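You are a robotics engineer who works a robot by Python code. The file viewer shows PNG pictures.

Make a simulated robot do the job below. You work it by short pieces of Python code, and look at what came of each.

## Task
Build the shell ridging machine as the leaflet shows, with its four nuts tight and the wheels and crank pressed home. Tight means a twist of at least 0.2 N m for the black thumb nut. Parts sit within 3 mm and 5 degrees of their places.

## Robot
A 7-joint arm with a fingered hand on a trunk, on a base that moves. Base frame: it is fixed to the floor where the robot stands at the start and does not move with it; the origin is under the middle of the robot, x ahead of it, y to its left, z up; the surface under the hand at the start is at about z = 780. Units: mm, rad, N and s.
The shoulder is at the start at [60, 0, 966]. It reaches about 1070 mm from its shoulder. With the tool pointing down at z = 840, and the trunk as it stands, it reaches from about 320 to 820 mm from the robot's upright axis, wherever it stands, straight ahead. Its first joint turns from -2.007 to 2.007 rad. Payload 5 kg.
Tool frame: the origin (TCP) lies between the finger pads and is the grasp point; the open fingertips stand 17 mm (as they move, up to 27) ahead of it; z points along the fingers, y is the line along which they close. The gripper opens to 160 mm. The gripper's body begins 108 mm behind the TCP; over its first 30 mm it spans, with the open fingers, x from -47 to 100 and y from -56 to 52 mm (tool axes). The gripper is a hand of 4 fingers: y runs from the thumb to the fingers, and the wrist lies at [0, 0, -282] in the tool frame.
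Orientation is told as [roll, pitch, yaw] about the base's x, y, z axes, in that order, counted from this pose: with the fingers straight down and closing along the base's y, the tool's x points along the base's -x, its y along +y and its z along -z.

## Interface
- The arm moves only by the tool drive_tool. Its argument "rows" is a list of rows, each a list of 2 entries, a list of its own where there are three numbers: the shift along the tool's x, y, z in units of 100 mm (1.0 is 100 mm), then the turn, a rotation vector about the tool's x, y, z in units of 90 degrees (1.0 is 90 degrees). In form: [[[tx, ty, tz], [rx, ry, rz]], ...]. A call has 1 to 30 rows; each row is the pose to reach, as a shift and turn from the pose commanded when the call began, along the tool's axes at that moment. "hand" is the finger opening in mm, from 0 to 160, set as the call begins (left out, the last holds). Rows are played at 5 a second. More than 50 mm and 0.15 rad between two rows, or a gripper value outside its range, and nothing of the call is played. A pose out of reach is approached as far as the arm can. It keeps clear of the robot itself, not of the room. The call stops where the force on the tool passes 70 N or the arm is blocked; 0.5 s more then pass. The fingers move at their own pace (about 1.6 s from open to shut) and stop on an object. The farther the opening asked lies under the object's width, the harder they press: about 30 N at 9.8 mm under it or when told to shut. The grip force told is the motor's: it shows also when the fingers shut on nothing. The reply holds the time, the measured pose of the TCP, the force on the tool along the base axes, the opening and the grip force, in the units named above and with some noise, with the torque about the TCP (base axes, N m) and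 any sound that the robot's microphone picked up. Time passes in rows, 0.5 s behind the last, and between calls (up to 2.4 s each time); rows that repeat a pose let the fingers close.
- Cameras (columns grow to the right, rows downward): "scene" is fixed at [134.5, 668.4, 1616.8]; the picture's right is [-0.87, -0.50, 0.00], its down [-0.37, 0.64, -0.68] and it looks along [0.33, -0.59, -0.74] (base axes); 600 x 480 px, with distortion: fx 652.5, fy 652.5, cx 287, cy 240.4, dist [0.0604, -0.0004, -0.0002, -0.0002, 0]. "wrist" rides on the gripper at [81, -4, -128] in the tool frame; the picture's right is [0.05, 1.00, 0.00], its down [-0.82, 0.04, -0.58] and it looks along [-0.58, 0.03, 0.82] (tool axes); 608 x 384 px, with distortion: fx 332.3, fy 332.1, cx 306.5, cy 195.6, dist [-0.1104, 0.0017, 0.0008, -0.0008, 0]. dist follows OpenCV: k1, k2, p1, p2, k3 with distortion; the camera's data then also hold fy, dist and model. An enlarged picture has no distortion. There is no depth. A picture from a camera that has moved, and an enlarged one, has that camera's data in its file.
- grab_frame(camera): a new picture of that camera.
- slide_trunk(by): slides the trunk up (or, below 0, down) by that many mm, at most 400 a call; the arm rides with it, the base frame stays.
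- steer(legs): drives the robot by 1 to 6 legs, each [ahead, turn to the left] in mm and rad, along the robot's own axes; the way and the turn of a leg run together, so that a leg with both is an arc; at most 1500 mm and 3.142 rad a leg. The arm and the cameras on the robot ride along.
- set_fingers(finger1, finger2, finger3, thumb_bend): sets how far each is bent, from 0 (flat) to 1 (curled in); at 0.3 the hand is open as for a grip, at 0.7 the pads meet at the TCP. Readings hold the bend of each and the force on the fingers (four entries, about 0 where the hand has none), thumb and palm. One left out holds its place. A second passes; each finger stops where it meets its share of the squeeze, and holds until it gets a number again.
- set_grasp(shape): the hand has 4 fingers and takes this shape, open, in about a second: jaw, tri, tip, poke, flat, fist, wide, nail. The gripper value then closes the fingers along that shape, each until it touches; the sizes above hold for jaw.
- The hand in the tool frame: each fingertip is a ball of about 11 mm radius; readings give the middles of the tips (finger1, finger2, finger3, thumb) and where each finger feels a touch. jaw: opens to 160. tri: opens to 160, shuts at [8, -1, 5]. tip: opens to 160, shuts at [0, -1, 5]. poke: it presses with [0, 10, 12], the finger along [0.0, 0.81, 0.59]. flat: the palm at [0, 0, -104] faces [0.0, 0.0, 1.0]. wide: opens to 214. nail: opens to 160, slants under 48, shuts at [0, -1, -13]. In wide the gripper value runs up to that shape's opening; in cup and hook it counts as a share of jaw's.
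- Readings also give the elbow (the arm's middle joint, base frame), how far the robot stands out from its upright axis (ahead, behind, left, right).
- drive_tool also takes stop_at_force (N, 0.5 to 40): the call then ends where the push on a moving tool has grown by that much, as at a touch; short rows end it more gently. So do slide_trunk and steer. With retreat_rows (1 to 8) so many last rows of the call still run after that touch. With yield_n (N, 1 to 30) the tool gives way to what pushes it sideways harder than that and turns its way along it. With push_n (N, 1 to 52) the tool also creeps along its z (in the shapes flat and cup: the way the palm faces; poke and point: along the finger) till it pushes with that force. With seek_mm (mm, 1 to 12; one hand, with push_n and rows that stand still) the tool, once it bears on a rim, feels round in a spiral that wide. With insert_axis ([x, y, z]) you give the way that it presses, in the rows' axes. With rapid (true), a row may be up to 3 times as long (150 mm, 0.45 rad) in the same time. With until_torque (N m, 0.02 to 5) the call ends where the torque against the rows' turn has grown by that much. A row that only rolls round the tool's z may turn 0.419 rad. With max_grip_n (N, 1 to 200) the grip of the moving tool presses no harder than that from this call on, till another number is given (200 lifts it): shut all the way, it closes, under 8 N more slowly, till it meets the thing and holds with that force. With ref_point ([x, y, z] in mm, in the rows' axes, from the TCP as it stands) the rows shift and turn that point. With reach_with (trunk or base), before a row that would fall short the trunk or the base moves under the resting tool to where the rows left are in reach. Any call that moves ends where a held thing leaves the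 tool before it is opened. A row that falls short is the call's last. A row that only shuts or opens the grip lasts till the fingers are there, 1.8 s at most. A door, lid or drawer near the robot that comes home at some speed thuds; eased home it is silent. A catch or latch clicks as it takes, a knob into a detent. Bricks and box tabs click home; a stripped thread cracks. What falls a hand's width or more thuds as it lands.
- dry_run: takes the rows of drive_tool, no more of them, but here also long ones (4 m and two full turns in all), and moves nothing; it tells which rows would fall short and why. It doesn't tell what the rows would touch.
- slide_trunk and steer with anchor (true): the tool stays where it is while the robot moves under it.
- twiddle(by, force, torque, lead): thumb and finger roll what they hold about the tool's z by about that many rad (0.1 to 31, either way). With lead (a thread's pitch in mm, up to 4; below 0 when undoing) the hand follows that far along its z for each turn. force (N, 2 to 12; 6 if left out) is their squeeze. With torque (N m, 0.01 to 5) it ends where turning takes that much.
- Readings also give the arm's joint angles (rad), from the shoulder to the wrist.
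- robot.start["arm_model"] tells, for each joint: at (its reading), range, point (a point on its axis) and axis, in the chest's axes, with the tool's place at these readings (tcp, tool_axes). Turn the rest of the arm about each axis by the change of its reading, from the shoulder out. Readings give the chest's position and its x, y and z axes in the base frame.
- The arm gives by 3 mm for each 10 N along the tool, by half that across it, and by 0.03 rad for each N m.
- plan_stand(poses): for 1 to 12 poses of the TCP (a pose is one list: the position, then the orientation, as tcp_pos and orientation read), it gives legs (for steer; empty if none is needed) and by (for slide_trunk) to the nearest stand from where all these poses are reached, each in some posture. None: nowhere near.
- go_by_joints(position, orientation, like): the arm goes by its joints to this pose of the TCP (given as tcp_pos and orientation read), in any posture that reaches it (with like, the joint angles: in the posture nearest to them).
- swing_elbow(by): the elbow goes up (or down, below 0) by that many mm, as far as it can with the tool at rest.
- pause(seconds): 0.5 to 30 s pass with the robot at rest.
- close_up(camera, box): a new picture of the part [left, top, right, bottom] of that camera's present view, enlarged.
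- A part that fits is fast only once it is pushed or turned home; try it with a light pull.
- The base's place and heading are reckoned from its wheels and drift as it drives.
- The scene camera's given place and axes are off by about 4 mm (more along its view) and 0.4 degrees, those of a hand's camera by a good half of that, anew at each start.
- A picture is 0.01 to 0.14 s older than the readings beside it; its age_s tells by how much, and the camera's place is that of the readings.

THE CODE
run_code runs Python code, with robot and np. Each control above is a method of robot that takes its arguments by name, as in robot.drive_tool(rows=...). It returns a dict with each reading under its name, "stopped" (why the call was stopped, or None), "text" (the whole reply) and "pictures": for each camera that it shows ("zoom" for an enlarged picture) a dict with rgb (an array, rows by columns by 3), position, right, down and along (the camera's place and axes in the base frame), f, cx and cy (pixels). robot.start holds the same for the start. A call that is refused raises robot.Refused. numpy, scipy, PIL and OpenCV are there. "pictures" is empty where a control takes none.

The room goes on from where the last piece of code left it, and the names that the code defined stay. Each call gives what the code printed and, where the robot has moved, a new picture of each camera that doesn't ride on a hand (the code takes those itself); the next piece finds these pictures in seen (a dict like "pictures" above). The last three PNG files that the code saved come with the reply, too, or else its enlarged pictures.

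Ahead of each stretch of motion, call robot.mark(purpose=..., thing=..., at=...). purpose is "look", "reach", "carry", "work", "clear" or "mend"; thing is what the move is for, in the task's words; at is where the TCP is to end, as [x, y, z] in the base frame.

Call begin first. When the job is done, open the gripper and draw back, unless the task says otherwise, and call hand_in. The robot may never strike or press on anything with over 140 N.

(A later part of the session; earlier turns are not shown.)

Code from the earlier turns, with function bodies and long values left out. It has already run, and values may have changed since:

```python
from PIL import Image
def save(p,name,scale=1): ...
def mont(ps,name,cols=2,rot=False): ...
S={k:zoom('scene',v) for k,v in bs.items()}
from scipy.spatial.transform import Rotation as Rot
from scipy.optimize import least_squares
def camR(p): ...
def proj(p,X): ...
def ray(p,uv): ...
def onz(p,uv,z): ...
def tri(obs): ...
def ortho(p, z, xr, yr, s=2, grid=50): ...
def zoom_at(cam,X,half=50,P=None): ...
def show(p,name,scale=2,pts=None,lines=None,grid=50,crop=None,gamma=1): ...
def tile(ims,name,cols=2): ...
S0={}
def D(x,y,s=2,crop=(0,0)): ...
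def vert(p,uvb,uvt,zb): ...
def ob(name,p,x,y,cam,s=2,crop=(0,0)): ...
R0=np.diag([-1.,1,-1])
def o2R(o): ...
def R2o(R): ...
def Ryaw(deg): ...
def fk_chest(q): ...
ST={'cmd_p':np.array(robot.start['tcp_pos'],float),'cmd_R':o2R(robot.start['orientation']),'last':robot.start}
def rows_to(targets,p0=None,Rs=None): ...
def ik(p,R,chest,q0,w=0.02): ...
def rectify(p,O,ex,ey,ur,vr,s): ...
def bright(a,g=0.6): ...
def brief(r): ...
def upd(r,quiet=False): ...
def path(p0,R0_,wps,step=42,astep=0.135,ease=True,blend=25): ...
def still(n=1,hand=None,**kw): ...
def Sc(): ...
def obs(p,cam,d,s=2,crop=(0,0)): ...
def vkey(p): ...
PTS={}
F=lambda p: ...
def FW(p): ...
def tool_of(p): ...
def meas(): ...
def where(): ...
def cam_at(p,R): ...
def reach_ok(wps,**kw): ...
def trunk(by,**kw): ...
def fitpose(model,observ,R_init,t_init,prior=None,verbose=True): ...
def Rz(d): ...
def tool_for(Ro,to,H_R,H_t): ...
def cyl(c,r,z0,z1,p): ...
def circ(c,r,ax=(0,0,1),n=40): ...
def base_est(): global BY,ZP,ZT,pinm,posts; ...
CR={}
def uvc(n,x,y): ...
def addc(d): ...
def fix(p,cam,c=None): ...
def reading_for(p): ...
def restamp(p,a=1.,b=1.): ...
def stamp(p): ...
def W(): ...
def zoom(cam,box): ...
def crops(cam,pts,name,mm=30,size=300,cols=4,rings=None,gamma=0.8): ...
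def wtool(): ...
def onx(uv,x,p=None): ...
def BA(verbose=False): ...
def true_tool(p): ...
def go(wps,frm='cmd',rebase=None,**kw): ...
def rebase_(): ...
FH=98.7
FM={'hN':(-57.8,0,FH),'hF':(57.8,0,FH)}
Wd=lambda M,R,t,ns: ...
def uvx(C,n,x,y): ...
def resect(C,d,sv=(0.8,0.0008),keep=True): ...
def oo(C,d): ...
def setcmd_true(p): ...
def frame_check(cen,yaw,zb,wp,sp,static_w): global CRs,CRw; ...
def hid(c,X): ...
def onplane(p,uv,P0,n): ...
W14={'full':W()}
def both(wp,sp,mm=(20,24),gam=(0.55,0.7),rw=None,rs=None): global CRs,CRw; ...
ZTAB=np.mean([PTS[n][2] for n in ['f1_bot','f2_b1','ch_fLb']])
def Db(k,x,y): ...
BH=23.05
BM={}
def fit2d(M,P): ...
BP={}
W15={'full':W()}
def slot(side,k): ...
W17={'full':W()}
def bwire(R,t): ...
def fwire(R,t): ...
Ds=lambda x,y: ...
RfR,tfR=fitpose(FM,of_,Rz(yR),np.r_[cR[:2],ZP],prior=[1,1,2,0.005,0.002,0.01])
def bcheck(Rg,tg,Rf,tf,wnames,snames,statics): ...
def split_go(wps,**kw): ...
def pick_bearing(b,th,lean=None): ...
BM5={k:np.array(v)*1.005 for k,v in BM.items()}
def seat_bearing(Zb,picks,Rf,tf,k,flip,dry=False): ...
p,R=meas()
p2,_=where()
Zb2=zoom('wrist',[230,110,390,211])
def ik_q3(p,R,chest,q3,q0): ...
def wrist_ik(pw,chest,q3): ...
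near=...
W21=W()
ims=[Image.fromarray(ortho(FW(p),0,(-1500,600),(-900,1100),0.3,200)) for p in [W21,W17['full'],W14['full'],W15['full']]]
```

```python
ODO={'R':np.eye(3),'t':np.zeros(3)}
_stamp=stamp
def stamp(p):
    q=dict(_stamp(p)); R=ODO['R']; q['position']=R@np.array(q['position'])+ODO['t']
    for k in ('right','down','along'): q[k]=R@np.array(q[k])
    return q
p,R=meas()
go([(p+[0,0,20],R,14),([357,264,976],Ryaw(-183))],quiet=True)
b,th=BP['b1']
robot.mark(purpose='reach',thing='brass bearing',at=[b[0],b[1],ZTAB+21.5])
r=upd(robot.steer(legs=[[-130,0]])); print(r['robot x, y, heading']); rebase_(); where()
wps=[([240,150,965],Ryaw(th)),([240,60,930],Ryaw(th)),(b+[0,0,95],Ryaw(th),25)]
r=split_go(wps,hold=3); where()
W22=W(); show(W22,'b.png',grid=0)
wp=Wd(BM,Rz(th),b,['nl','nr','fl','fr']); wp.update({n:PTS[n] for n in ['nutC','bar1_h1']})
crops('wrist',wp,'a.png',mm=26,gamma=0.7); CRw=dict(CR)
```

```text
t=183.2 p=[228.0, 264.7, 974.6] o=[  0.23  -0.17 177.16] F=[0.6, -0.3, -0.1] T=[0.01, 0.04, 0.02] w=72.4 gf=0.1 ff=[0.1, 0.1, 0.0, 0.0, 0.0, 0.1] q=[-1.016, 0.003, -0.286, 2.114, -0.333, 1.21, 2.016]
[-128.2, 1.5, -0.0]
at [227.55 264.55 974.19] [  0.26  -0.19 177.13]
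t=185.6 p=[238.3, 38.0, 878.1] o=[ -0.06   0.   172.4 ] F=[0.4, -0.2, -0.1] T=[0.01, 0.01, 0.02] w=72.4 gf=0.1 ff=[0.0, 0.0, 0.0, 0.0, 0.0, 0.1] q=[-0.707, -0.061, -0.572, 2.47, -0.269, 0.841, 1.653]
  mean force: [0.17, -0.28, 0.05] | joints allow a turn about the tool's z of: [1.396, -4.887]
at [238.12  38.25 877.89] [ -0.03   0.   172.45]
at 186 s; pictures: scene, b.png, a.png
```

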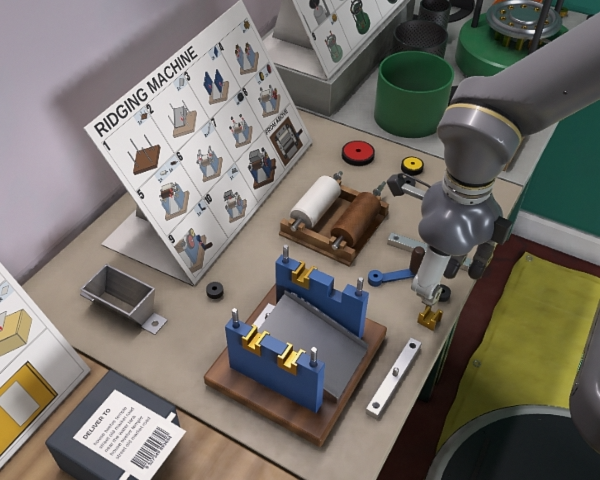

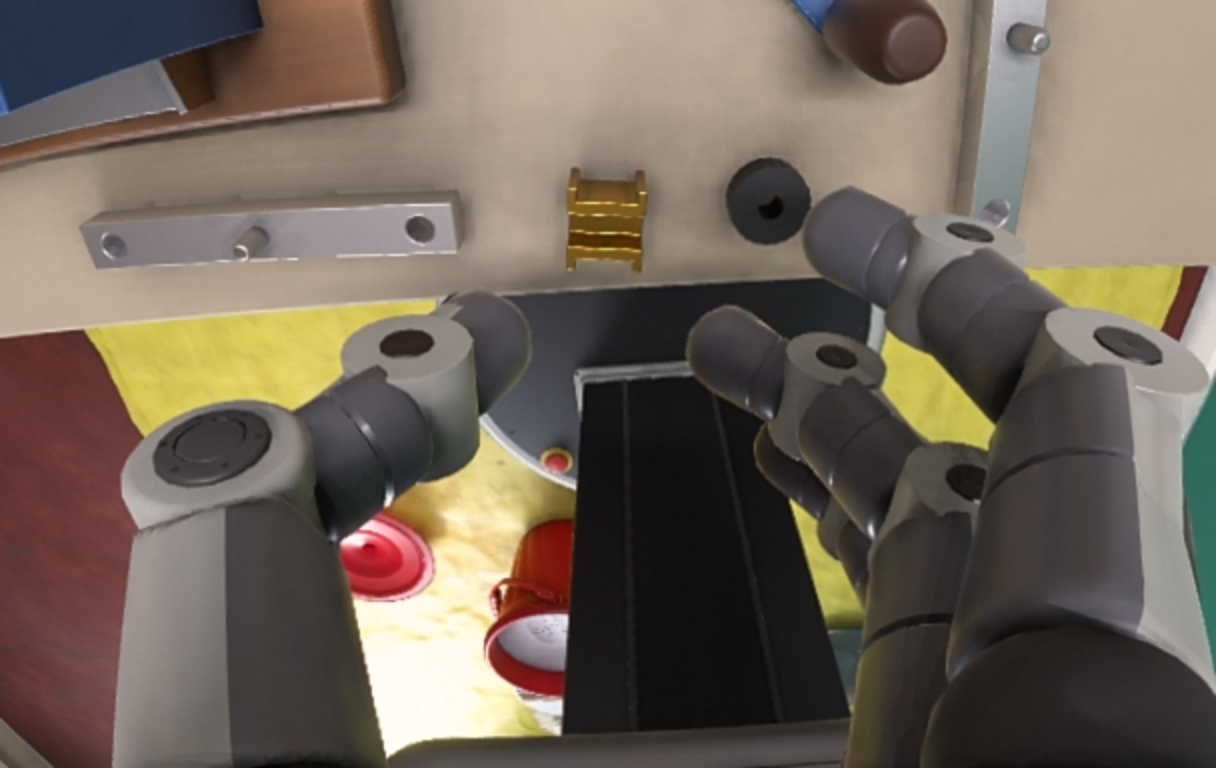

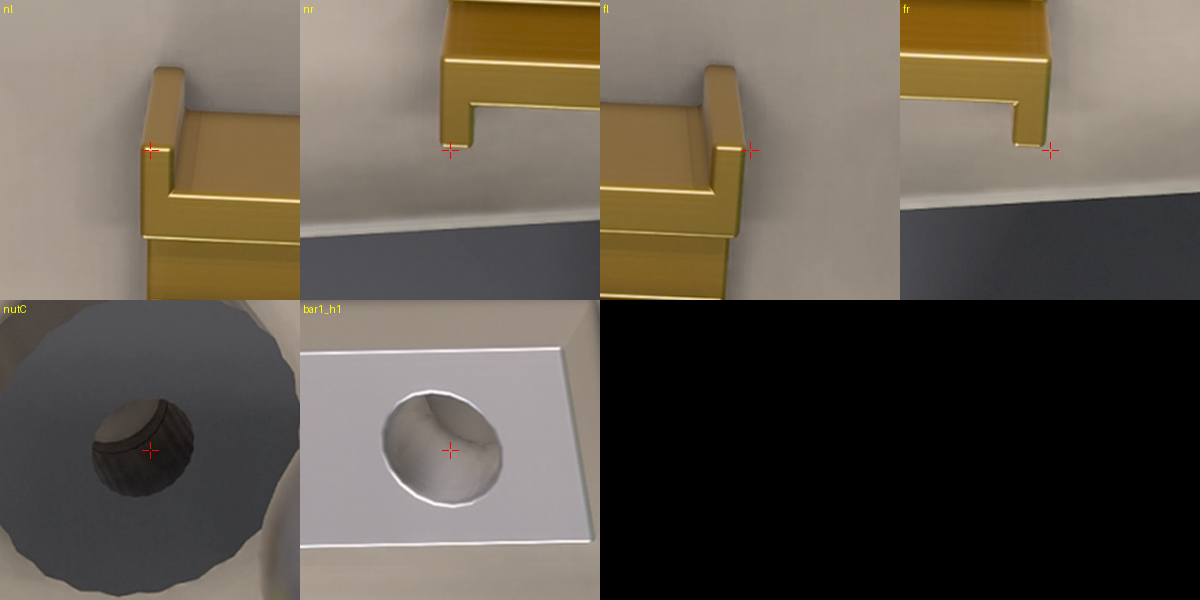

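```python
resect(CRw,{'nutC':(143,448),'bar1_h1':(443,448)},keep=False)
t,th,e=fit2d(BM,{n:onz(FW(CRw[n][0]),uvx(CRw,n,*xy),ZTAB+BH) for n,xy in {'nl':(141,148),'nr':(440,147),'fl':(745,149),'fr':(1045,147)}.items()}); print(t,th,e)
if th>0: th-=360
Z22a=zoom('wrist',[30,60,250,199]); Z22b=zoom('wrist',[380,0,590,133])
setcmd_true(Z22a)
r=upd(robot.set_fingers(finger1=0.6,finger3=0.6)); print(r['fingertips'])
b=np.r_[t,ZTAB]
r=go([(b+[0,0,55],Ryaw(th))],step=20,quiet=True); print(r['fingertips'])
if r['fingertips'][0][1]<34 and pick_bearing(b,th):
    sl=RfR@[-27,0,FH-24.05]+tfR; sy=-1.2
    robot.mark(purpose='carry',thing='brass bearing',at=list(map(float,sl+[0,0,21.5])))
    rebase_(); p,R=meas()
    wps=[(p+[0,0,20],R,12),(p+[8,5,125],R),([290,85,968],Ryaw(sy-180)),(np.r_[sl[:2]+[-3,-8],968],Ryaw(sy-180)),(sl+[0,0,21.5+24+7],Ryaw(sy-180),15)]
    r=split_go(wps,hold=3); where(); print(r['fingertips'])
Zb=zoom('wrist',[230,110,390,211]); show(Zb,'b.png',gamma=0.7)
wp={n:PTS[n] for n in ['postC','postB']}; wp.update(Wd(FM,RfR,tfR,['e0L','e0R']))
crops('wrist',wp,'a.png',mm=14,gamma=0.65); CRw=dict(CR)
```

```text
view [0.56 0.16 0.01] [ 0.   -0.01 -0.  ] res [0.02 0.   0.01 0.  ]
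[239.46  39.43] 172.5174198291042 0.2188420278921015
t=186.7 p=[238.3, 38.0, 878.1] o=[ -0.06   0.   172.4 ] F=[0.1, -0.8, -0.4] T=[0.02, 0.01, 0.04] w=53.9 gf=0.0 ff=[0.0, 0.1, 0.1, 0.0, 0.1, 0.1] q=[-0.707, -0.061, -0.572, 2.47, -0.269, 0.841, 1.653]
  mean force: [-0.21, -0.17, 0.06]
[[30.0, 30.2, 7.2], [-0.1, 28.6, 6.2], [-29.5, 30.8, 7.3], [-0.2, -30.5, 4.3]]
[[30.0, 30.2, 7.2], [-0.1, 28.6, 6.2], [-29.5, 30.8, 7.3], [-0.2, -30.5, 4.3]]
t=189.6 p=[240.1, 39.9, 800.9] o=[ -0.06   0.   172.4 ] F=[-0.5, 1.1, 0.5] T=[0.01, -0.03, 0.01] w=53.6 gf=0.1 ff=[0.1, 0.0, 0.1, 0.0, 0.0, 0.1] q=[-0.709, 0.185, -0.6, 2.519, 0.087, 0.555, 1.471]
  joints allow a turn about the tool's z of: [3.316, -5.411]
at [239.74  40.42 801.21] [ -0.02   0.03 172.5 ]
t=190.9 p=[240.2, 40.0, 801.1] o=[ -0.06   0.11 172.4 ] F=[0.4, -0.3, 0.8] T=[-0.02, -0.03, 0.0] w=45.2 gf=6.5 ff=[0.0, 5.8, 0.1, 0.0, 6.4, 0.1] q=[-0.709, 0.185, -0.6, 2.519, 0.087, 0.555, 1.473]
  mean force: [0.09, -0.05, 0.3] | touch: [-, [-0.6, 12.4, 10.5], -, [-0.5, -11.8, 5.9]]
[[30.0, 30.2, 7.2], [0.3, 20.3, 7.3], [-29.5, 30.8, 7.3], [0.0, -20.6, 4.0]]
t=193.8 p=[353.9, 137.3, 935.5] o=[ -0.06  -0.17 178.93] F=[0.5, -0.4, -0.6] T=[0.01, -0.01, -0.01] w=44.1 gf=5.9 ff=[0.0, 6.3, 0.0, 0.1, 5.8, 0.0] q=[-0.799, 0.194, -0.534, 2.026, -0.18, 1.117, 1.487]
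  mean force: [0.33, 0.15, -0.93] | touch: [-, [-1.4, 13.8, 8.8], -, [-0.1, -11.2, 6.6]] | joints allow a turn about the tool's z of: [3.491, -4.538]
at [354.16 137.74 935.54] [ -0.04  -0.13 178.97]
[[29.9, 29.2, 7.6], [0.3, 20.3, 7.3], [-29.5, 30.8, 7.3], [-0.3, -19.9, 3.8]]
at 194 s; pictures: scene, b.png, a.png
```

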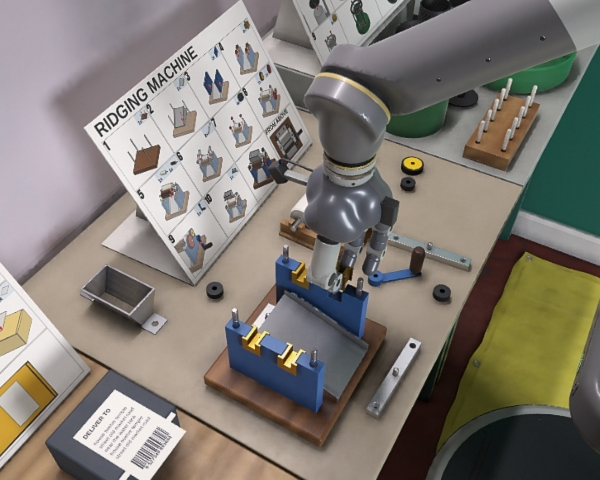

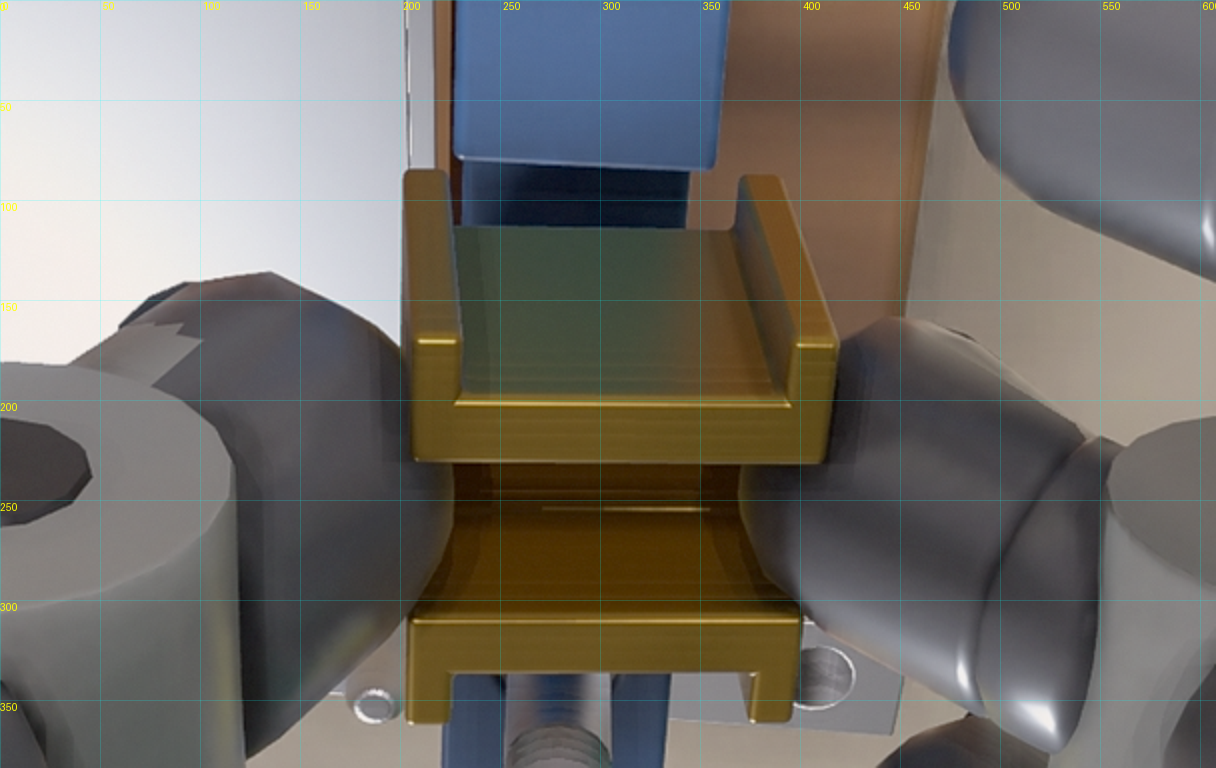

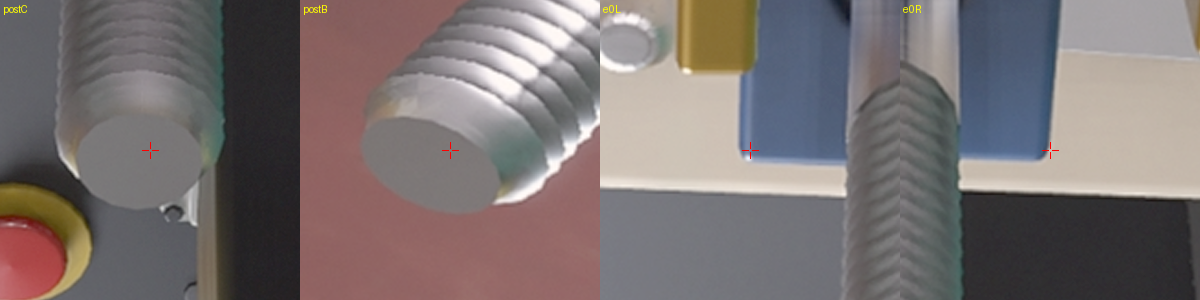

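```python
def seat_bearing(Zb,picks,Rf,tf,k,flip):
    pt,Rt=true_tool(Zb); sy=np.degrees(Rot.from_matrix(Rf).as_euler('xyz')[2])+(180 if flip else 0)
    Rb_,tb_=fitpose(BM5,[(FW(Zb),n,np.array(D(*xy))) for n,xy in picks.items()],Rz(sy),pt-[0,0,22]); tb_=tb_+Rb_@[0,0,0.08]
    H_R,H_t=Rt.T@Rb_,Rt.T@(tb_-pt); print('in hand',H_t,np.degrees(Rot.from_matrix(H_R@R0).as_euler('xyz')))
    sl=Rf@[27*k,0,FH-24.05]+tf
    pT,RT=tool_for(Rz(sy),sl+[0,0,24.05+2],H_R,H_t); print('target',pT,np.degrees(R2o(RT)),'now',pt,np.degrees(R2o(Rt)))
    setcmd_true(Zb)
    go([(pT,RT)],step=5,astep=0.04,hold=3,rebase=False,quiet=True); p1,R1=where()
    off=tool_of(Zb)[0]-pt; e=(p1-off)-pT; print('left over',e)
    ST['cmd_p']=pT.copy(); ST['cmd_R']=RT.copy(); c=-np.r_[e[:2],0]*0.5
    r=go([(pT+c+[0,0,-1],RT,1),(pT+c+[0,0,-28.5],RT,3)],ease=False,stop_at_force=3.5); p2,_=where(); print('over the seat by',(p2-off)[2]-(pT[2]-26.05))
    return r
resect(CRw,{'postC':(139,161),'postB':(430,164)},keep=False)
of_=oo(CRw,{'e0L':(740,160),'e0R':(1046,160)})+[(FW(Zb),'s2L',np.array(D(454,161))),(FW(Zb),'s2R',np.array(D(716,170)))]
Rf2,tf2=fitpose(FM,of_,RfR,tfR,prior=[1,1,0.3,0.003,0.001,0.01])
r=seat_bearing(Zb,{'nl':(413,341),'nlb':(404,170),'fl':(841,345),'flb':(779,175),'nr':(407,724),'fr':(791,722),'snl':(414,461),'sfl':(825,464),'snr':(409,621),'sfr':(802,621)},Rf2,tf2,-1,True)
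Zb2=zoom('wrist',[230,110,390,211]); show(Zb2,'b.png',1,gamma=0.7)
```

```text
view [ 0.49 -0.51  0.48] [-0.   -0.01 -0.01] res [-0.01  0.07  0.03 -0.08]
t [381.92 136.57 807.65] rpy [ 0.04 -0.05 -1.15] res mm [ 0.14  0.12 -0.12  0.11  0.21 -0.19 -0.23 -0.02]
t [354.62 136.75 913.65] rpy [ -4.8    0.25 178.46] res mm [ 0.16 -0.05  0.05 -0.12 -0.13 -0.06  0.02 -0.05  0.07  0.14 -0.12  0.11 -0.04  0.05 -0.11 -0.02  0.07  0.03  0.04 -0.03]
in hand [ 0.35  0.48 21.12] [4.78 0.37 0.5 ]
target [354.69 139.3  929.33] [  4.77  -0.41 179.32] now [354.32 137.22 934.85] [ -0.02  -0.12 178.96]
at [354.62 140.37 930.33] [  4.94  -0.29 179.24]
left over [0.09 0.56 0.31]
t=198.0 p=[355.6, 138.3, 903.8] o=[  4.76  -0.34 179.16] F=[0.3, 0.1, -1.6] T=[0.02, -0.06, -0.01] w=43.8 gf=6.9 ff=[0.1, 7.0, 0.0, 0.0, 6.6, 0.0] q=[-0.876, 0.276, -0.574, 2.028, -0.201, 1.072, 1.557]
  STOPPED: stopped in row 11: the force on the tool changed by as much as was asked; the commanded pose now lies on the row's line, as far along as the tool got
  touch: [-, [-1.2, 14.3, 8.8], -, [-1.3, -11.2, 6.7]] | joints allow a turn about the tool's z of: [3.316, -4.712] | stopped in row 11: the force on the tool changed by as much as was asked; the commanded pose now lies on the row's line, as far along as the tool got
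at [355.12 139.15 904.03] [  4.87  -0.33 179.2 ]
over the seat by 0.06337971112748164
at 198 s; pictures: scene, b.png
```

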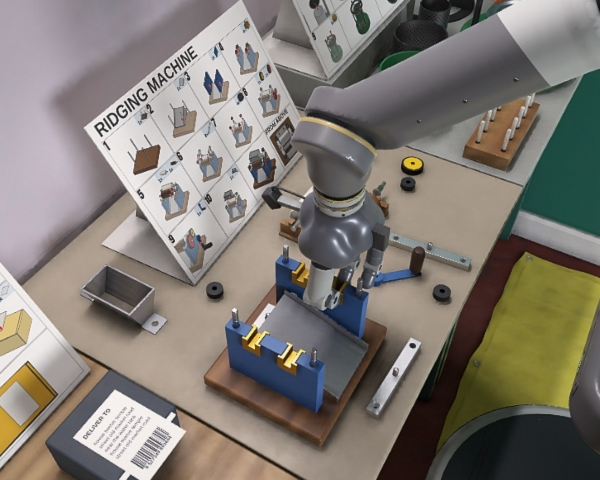

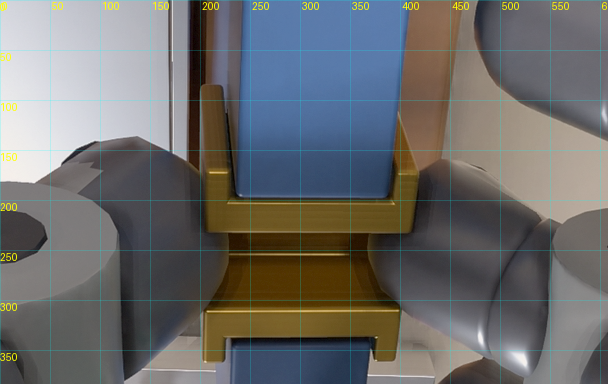

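```python
robot.mark(purpose='clear',thing='brass bearing',at=[356,138,966])
r=upd(robot.set_fingers(finger2=0.615,thumb_bend=0.615),True); rebase_(); p,R=meas()
go([(p+[0,0,20],R,14),([357,136,968],Ryaw(-180))],quiet=True)
print(PTS['w_end'])
robot.mark(purpose='reach',thing='white roller',at=[503,-80,818])
upd(robot.set_grasp(shape='jaw'),True)
wps=[([430,30,972],Ryaw(-135)),([497,-70,935],Ryaw(-92)),([503,-80,895],Ryaw(-91),25)]
r=split_go(wps,hold=3,hand=66,max_grip_n=36); where(); print(r['fingertips'])
W23=W(); show(W23,'a.png',grid=0)
Z23=zoom('wrist',[180,0,420,152]); Z23b=zoom('wrist',[220,170,380,271]); show(Z23,'b.png',gamma=0.8); show(Z23b,'c.png',gamma=0.8)
```

```text
[503.82  -2.86 814.58]
t=204.9 p=[504.4, -77.7, 893.0] o=[  0.     0.11 -91.1 ] F=[-0.9, 0.5, 0.4] T=[-0.06, -0.01, 0.01] w=65.9 gf=0.1 ff=[0.0, 0.0, 0.0, 0.0, 0.0, 0.0] q=[-0.155, 0.552, -0.396, 1.625, -0.084, 1.19, -0.625]
  mean force: [0.32, -0.1, -0.21] | joints allow a turn about the tool's z of: [5.236, -2.793]
at [504.08 -77.96 893.2 ] [  0.04   0.15 -91.06]
[[29.8, 42.7, 5.9], [-0.1, 43.8, 6.9], [-29.8, 42.9, 6.1], [0.3, -45.5, 4.0]]
at 205 s; pictures: scene, a.png, b.png, c.png
```

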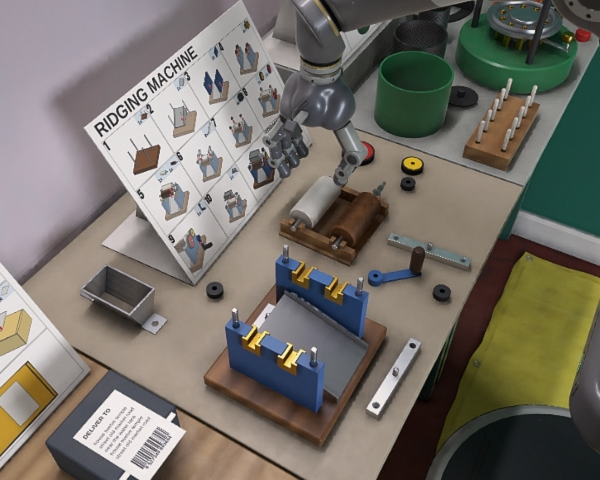

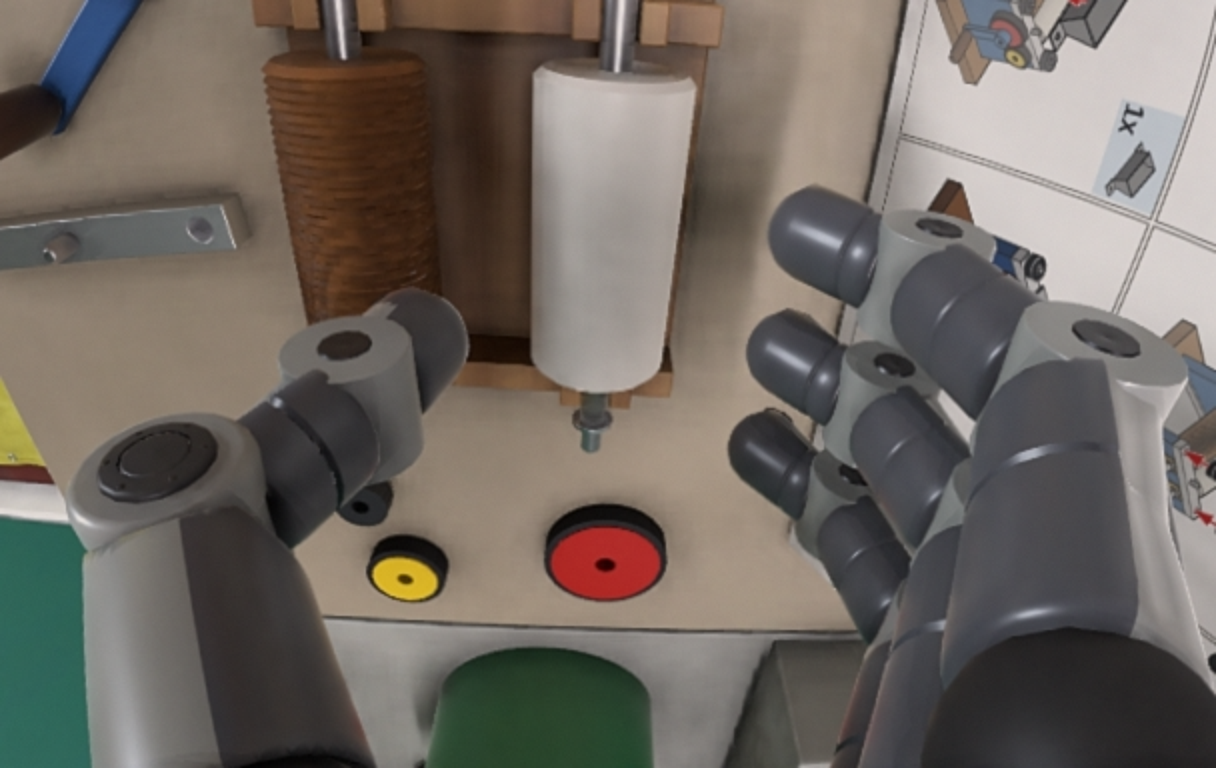

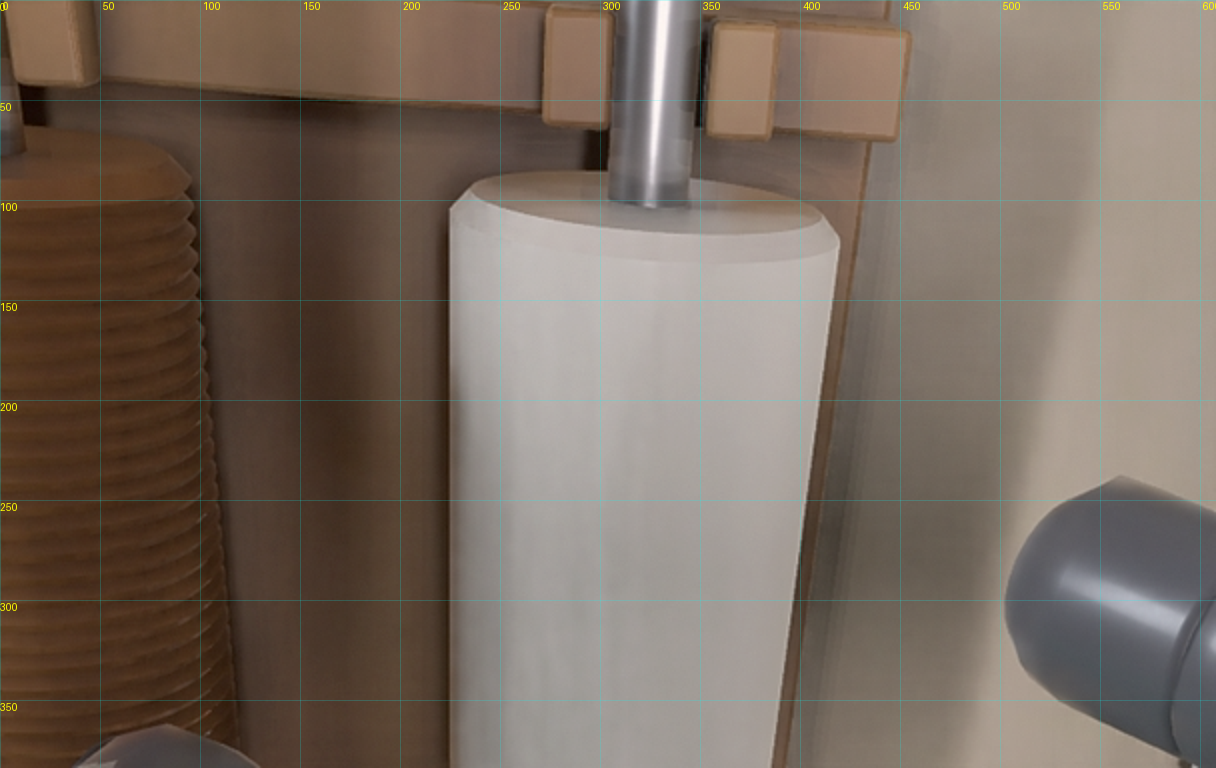

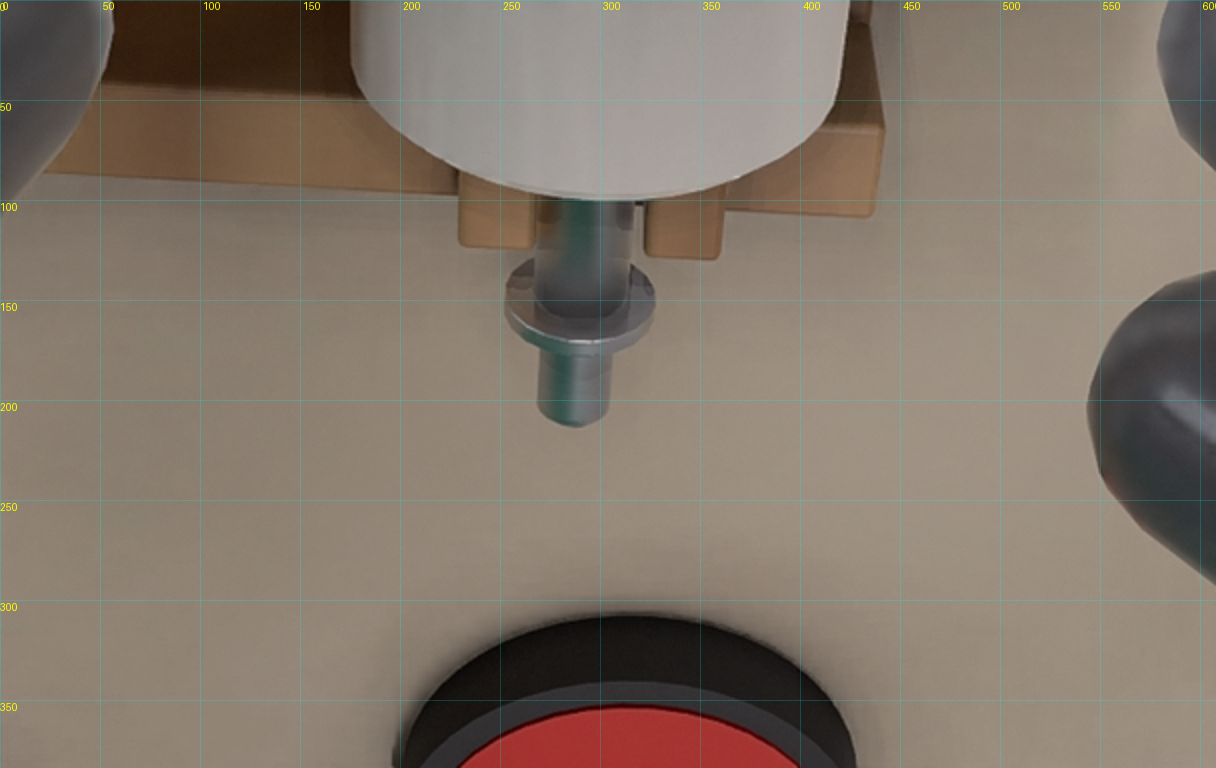

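```python
import inspect
print([k for k in S0.keys()], [k for k in S.keys()])
show(W23,'a.png',2,gamma=0.8)
sc=Sc(); show(sc,'b.png',2,gamma=0.8)
show(Z23,'c.png',2,gamma=0.8)
```

```text
['A', 'B', 'C', 'D', 'E', 'chute', 'f1', 'roll', 'f2', 'l1', 'l2', 'p4', 'p8', 'hand1', 'ch4', 'tab4', 'p5', 'p6', 'p7', 'p9', 'p10', 'nb', 'b1', 'b2', 'b3', 'b4', 'fr', 'p15'] ['base', 'chute', 'roll', 'crank', 'frame', 'hop', 'wheels', 'bar']
at 205 s; pictures: a.png, b.png, c.png
```

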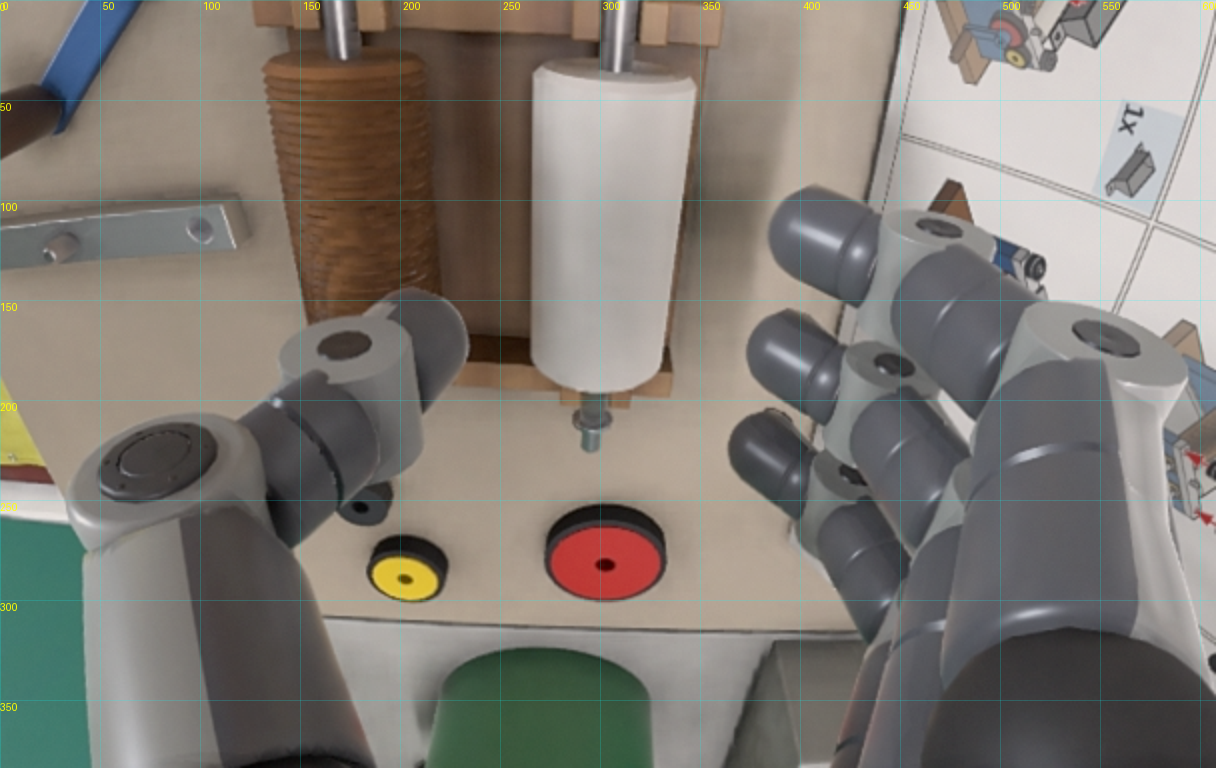

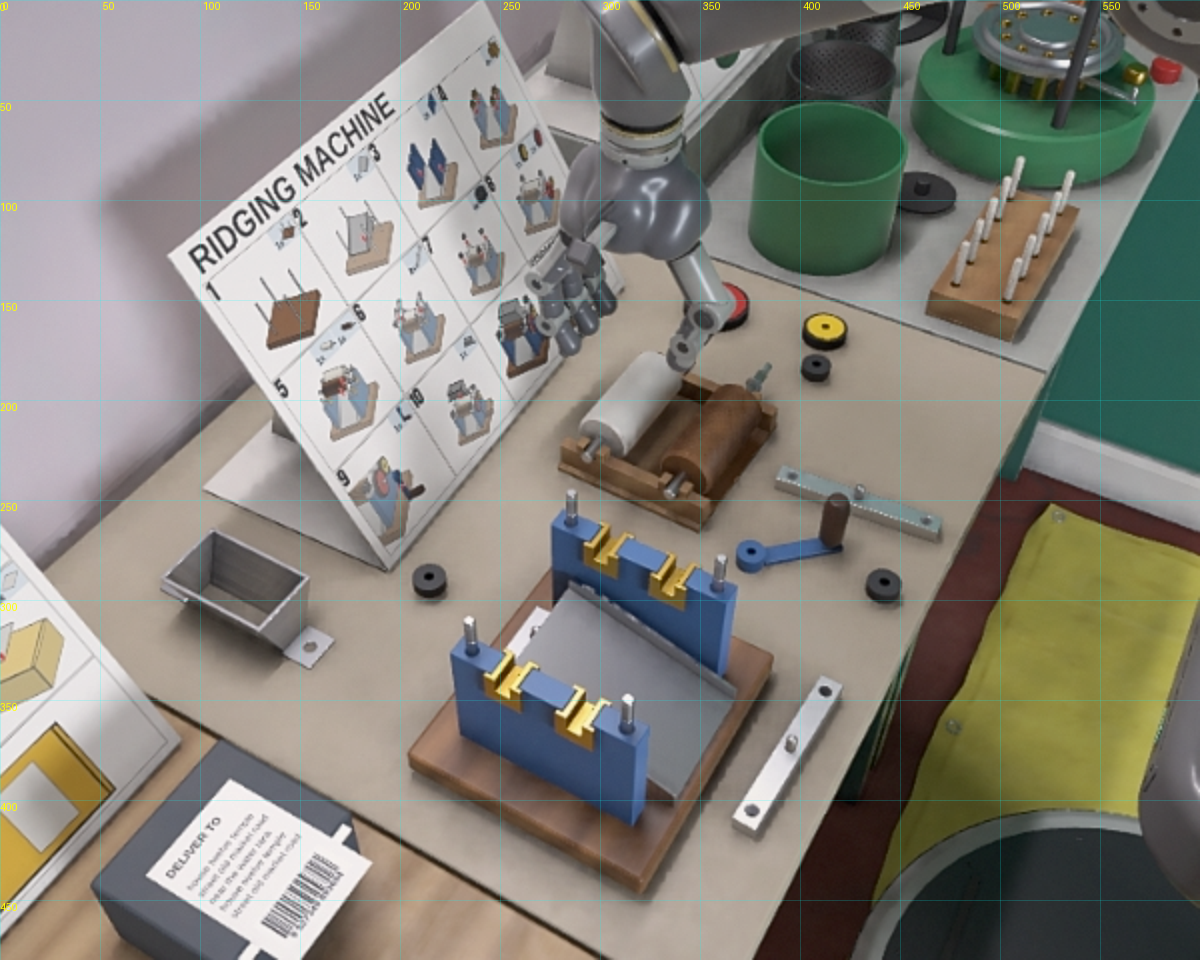

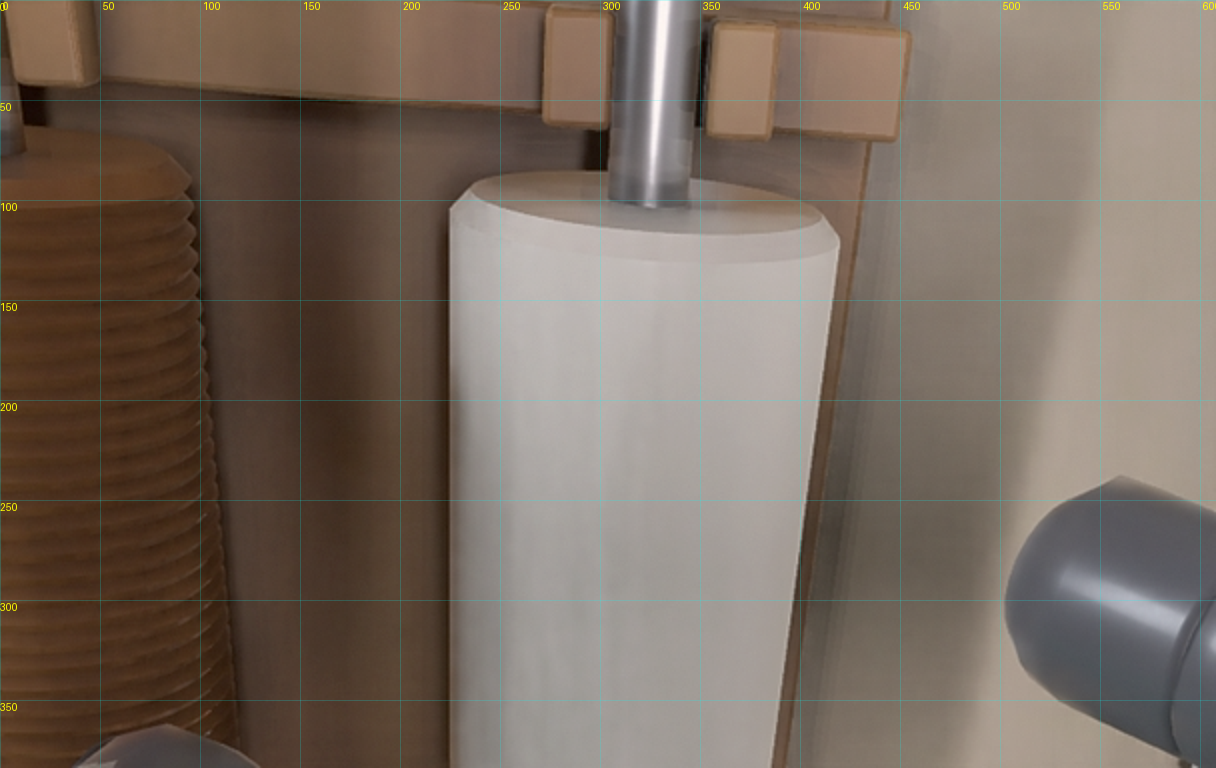

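```python
pw=FW(Z23); pb=FW(Z23b)
e=onz(pw,D(647,202),814.6); c=onz(pb,D(580,296),814.6); t=onz(pb,D(575,405),814.6)
print('body near end',e,'collar inner',c,'tip',t)
def sil(p,uv1,uv2):
    n=np.cross(ray(p,uv1),ray(p,uv2)); return n/np.linalg.norm(n)
nl=sil(pw,D(450,215),D(450,767)); nr=sil(pw,D(839,243),D(772,767))
ax=np.cross(nl,nr); ax/=np.linalg.norm(ax); print('axis',ax,np.degrees(np.arctan2(ax[1],ax[0])))
print('radius',(e-pw['position'])@nl,(e-pw['position'])@nr)
ims=[show(S0[k],None,1.0,grid=0,gamma=0.9) for k in ['p5','p8','p9','p10']]
tile(ims,'a.png',2)
show(Z23b,'b.png',2,gamma=0.8)
```

```text
body near end [504.   -27.64 814.6 ] collar inner [ 498.74 -155.16  814.6 ] tip [ 498.36 -169.96  814.6 ]
axis [-0.04 -1.    0.02] -92.28212484917935
radius -23.82113122173188 23.78289095879466
at 205 s; pictures: a.png, b.png
```

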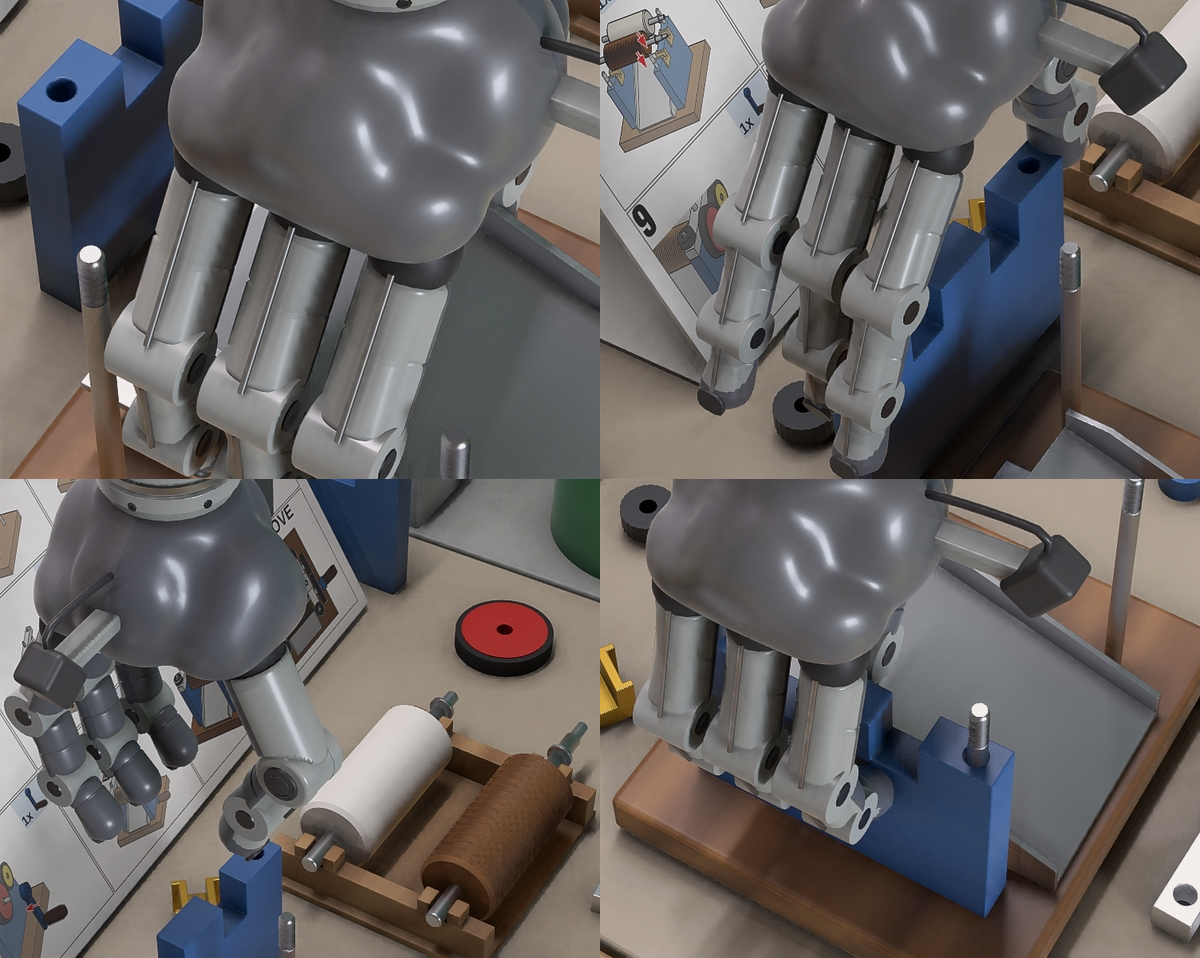

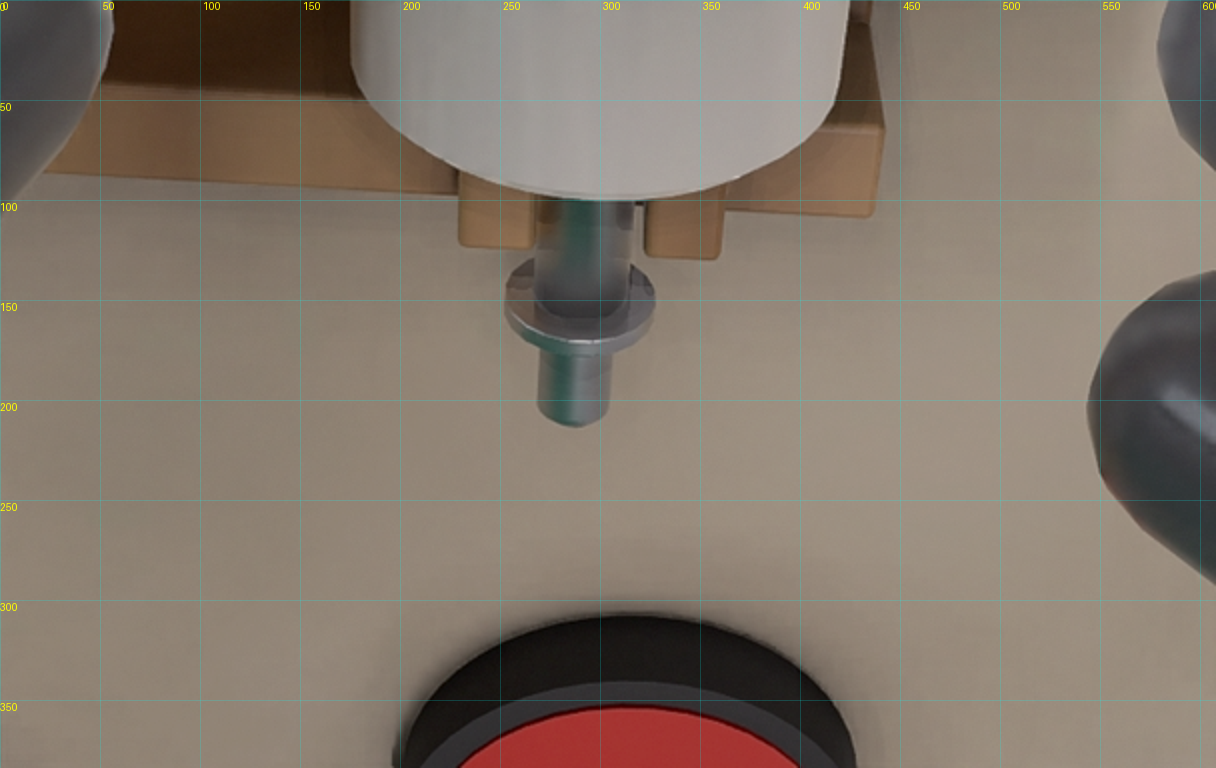

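```python
P5=zoom('scene',[130,150,230,230]); P8=zoom('scene',[220,50,320,130]); P9=zoom('scene',[140,195,240,275]); P6=zoom('scene',[185,95,285,175])
tile([show(p,None,1,grid=0) for p in [P5,P6,P8,P9]],'a.png',2)
pz=zoom('wrist',[450,0,608,100]); show(pz,'b.png',2,grid=0)
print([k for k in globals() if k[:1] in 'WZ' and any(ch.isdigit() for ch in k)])
for k in ['W0','W1','W2','W3','W4']:
    print(k, list(globals()[k].keys()))
```

```text
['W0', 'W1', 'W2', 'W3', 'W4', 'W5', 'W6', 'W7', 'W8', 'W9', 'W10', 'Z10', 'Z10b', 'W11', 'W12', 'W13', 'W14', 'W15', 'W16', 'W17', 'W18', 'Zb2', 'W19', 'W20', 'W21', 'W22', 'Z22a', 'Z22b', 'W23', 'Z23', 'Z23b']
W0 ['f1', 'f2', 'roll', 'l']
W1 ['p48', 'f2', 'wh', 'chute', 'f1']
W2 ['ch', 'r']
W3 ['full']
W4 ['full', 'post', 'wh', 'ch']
at 205 s; pictures: a.png, b.png
```

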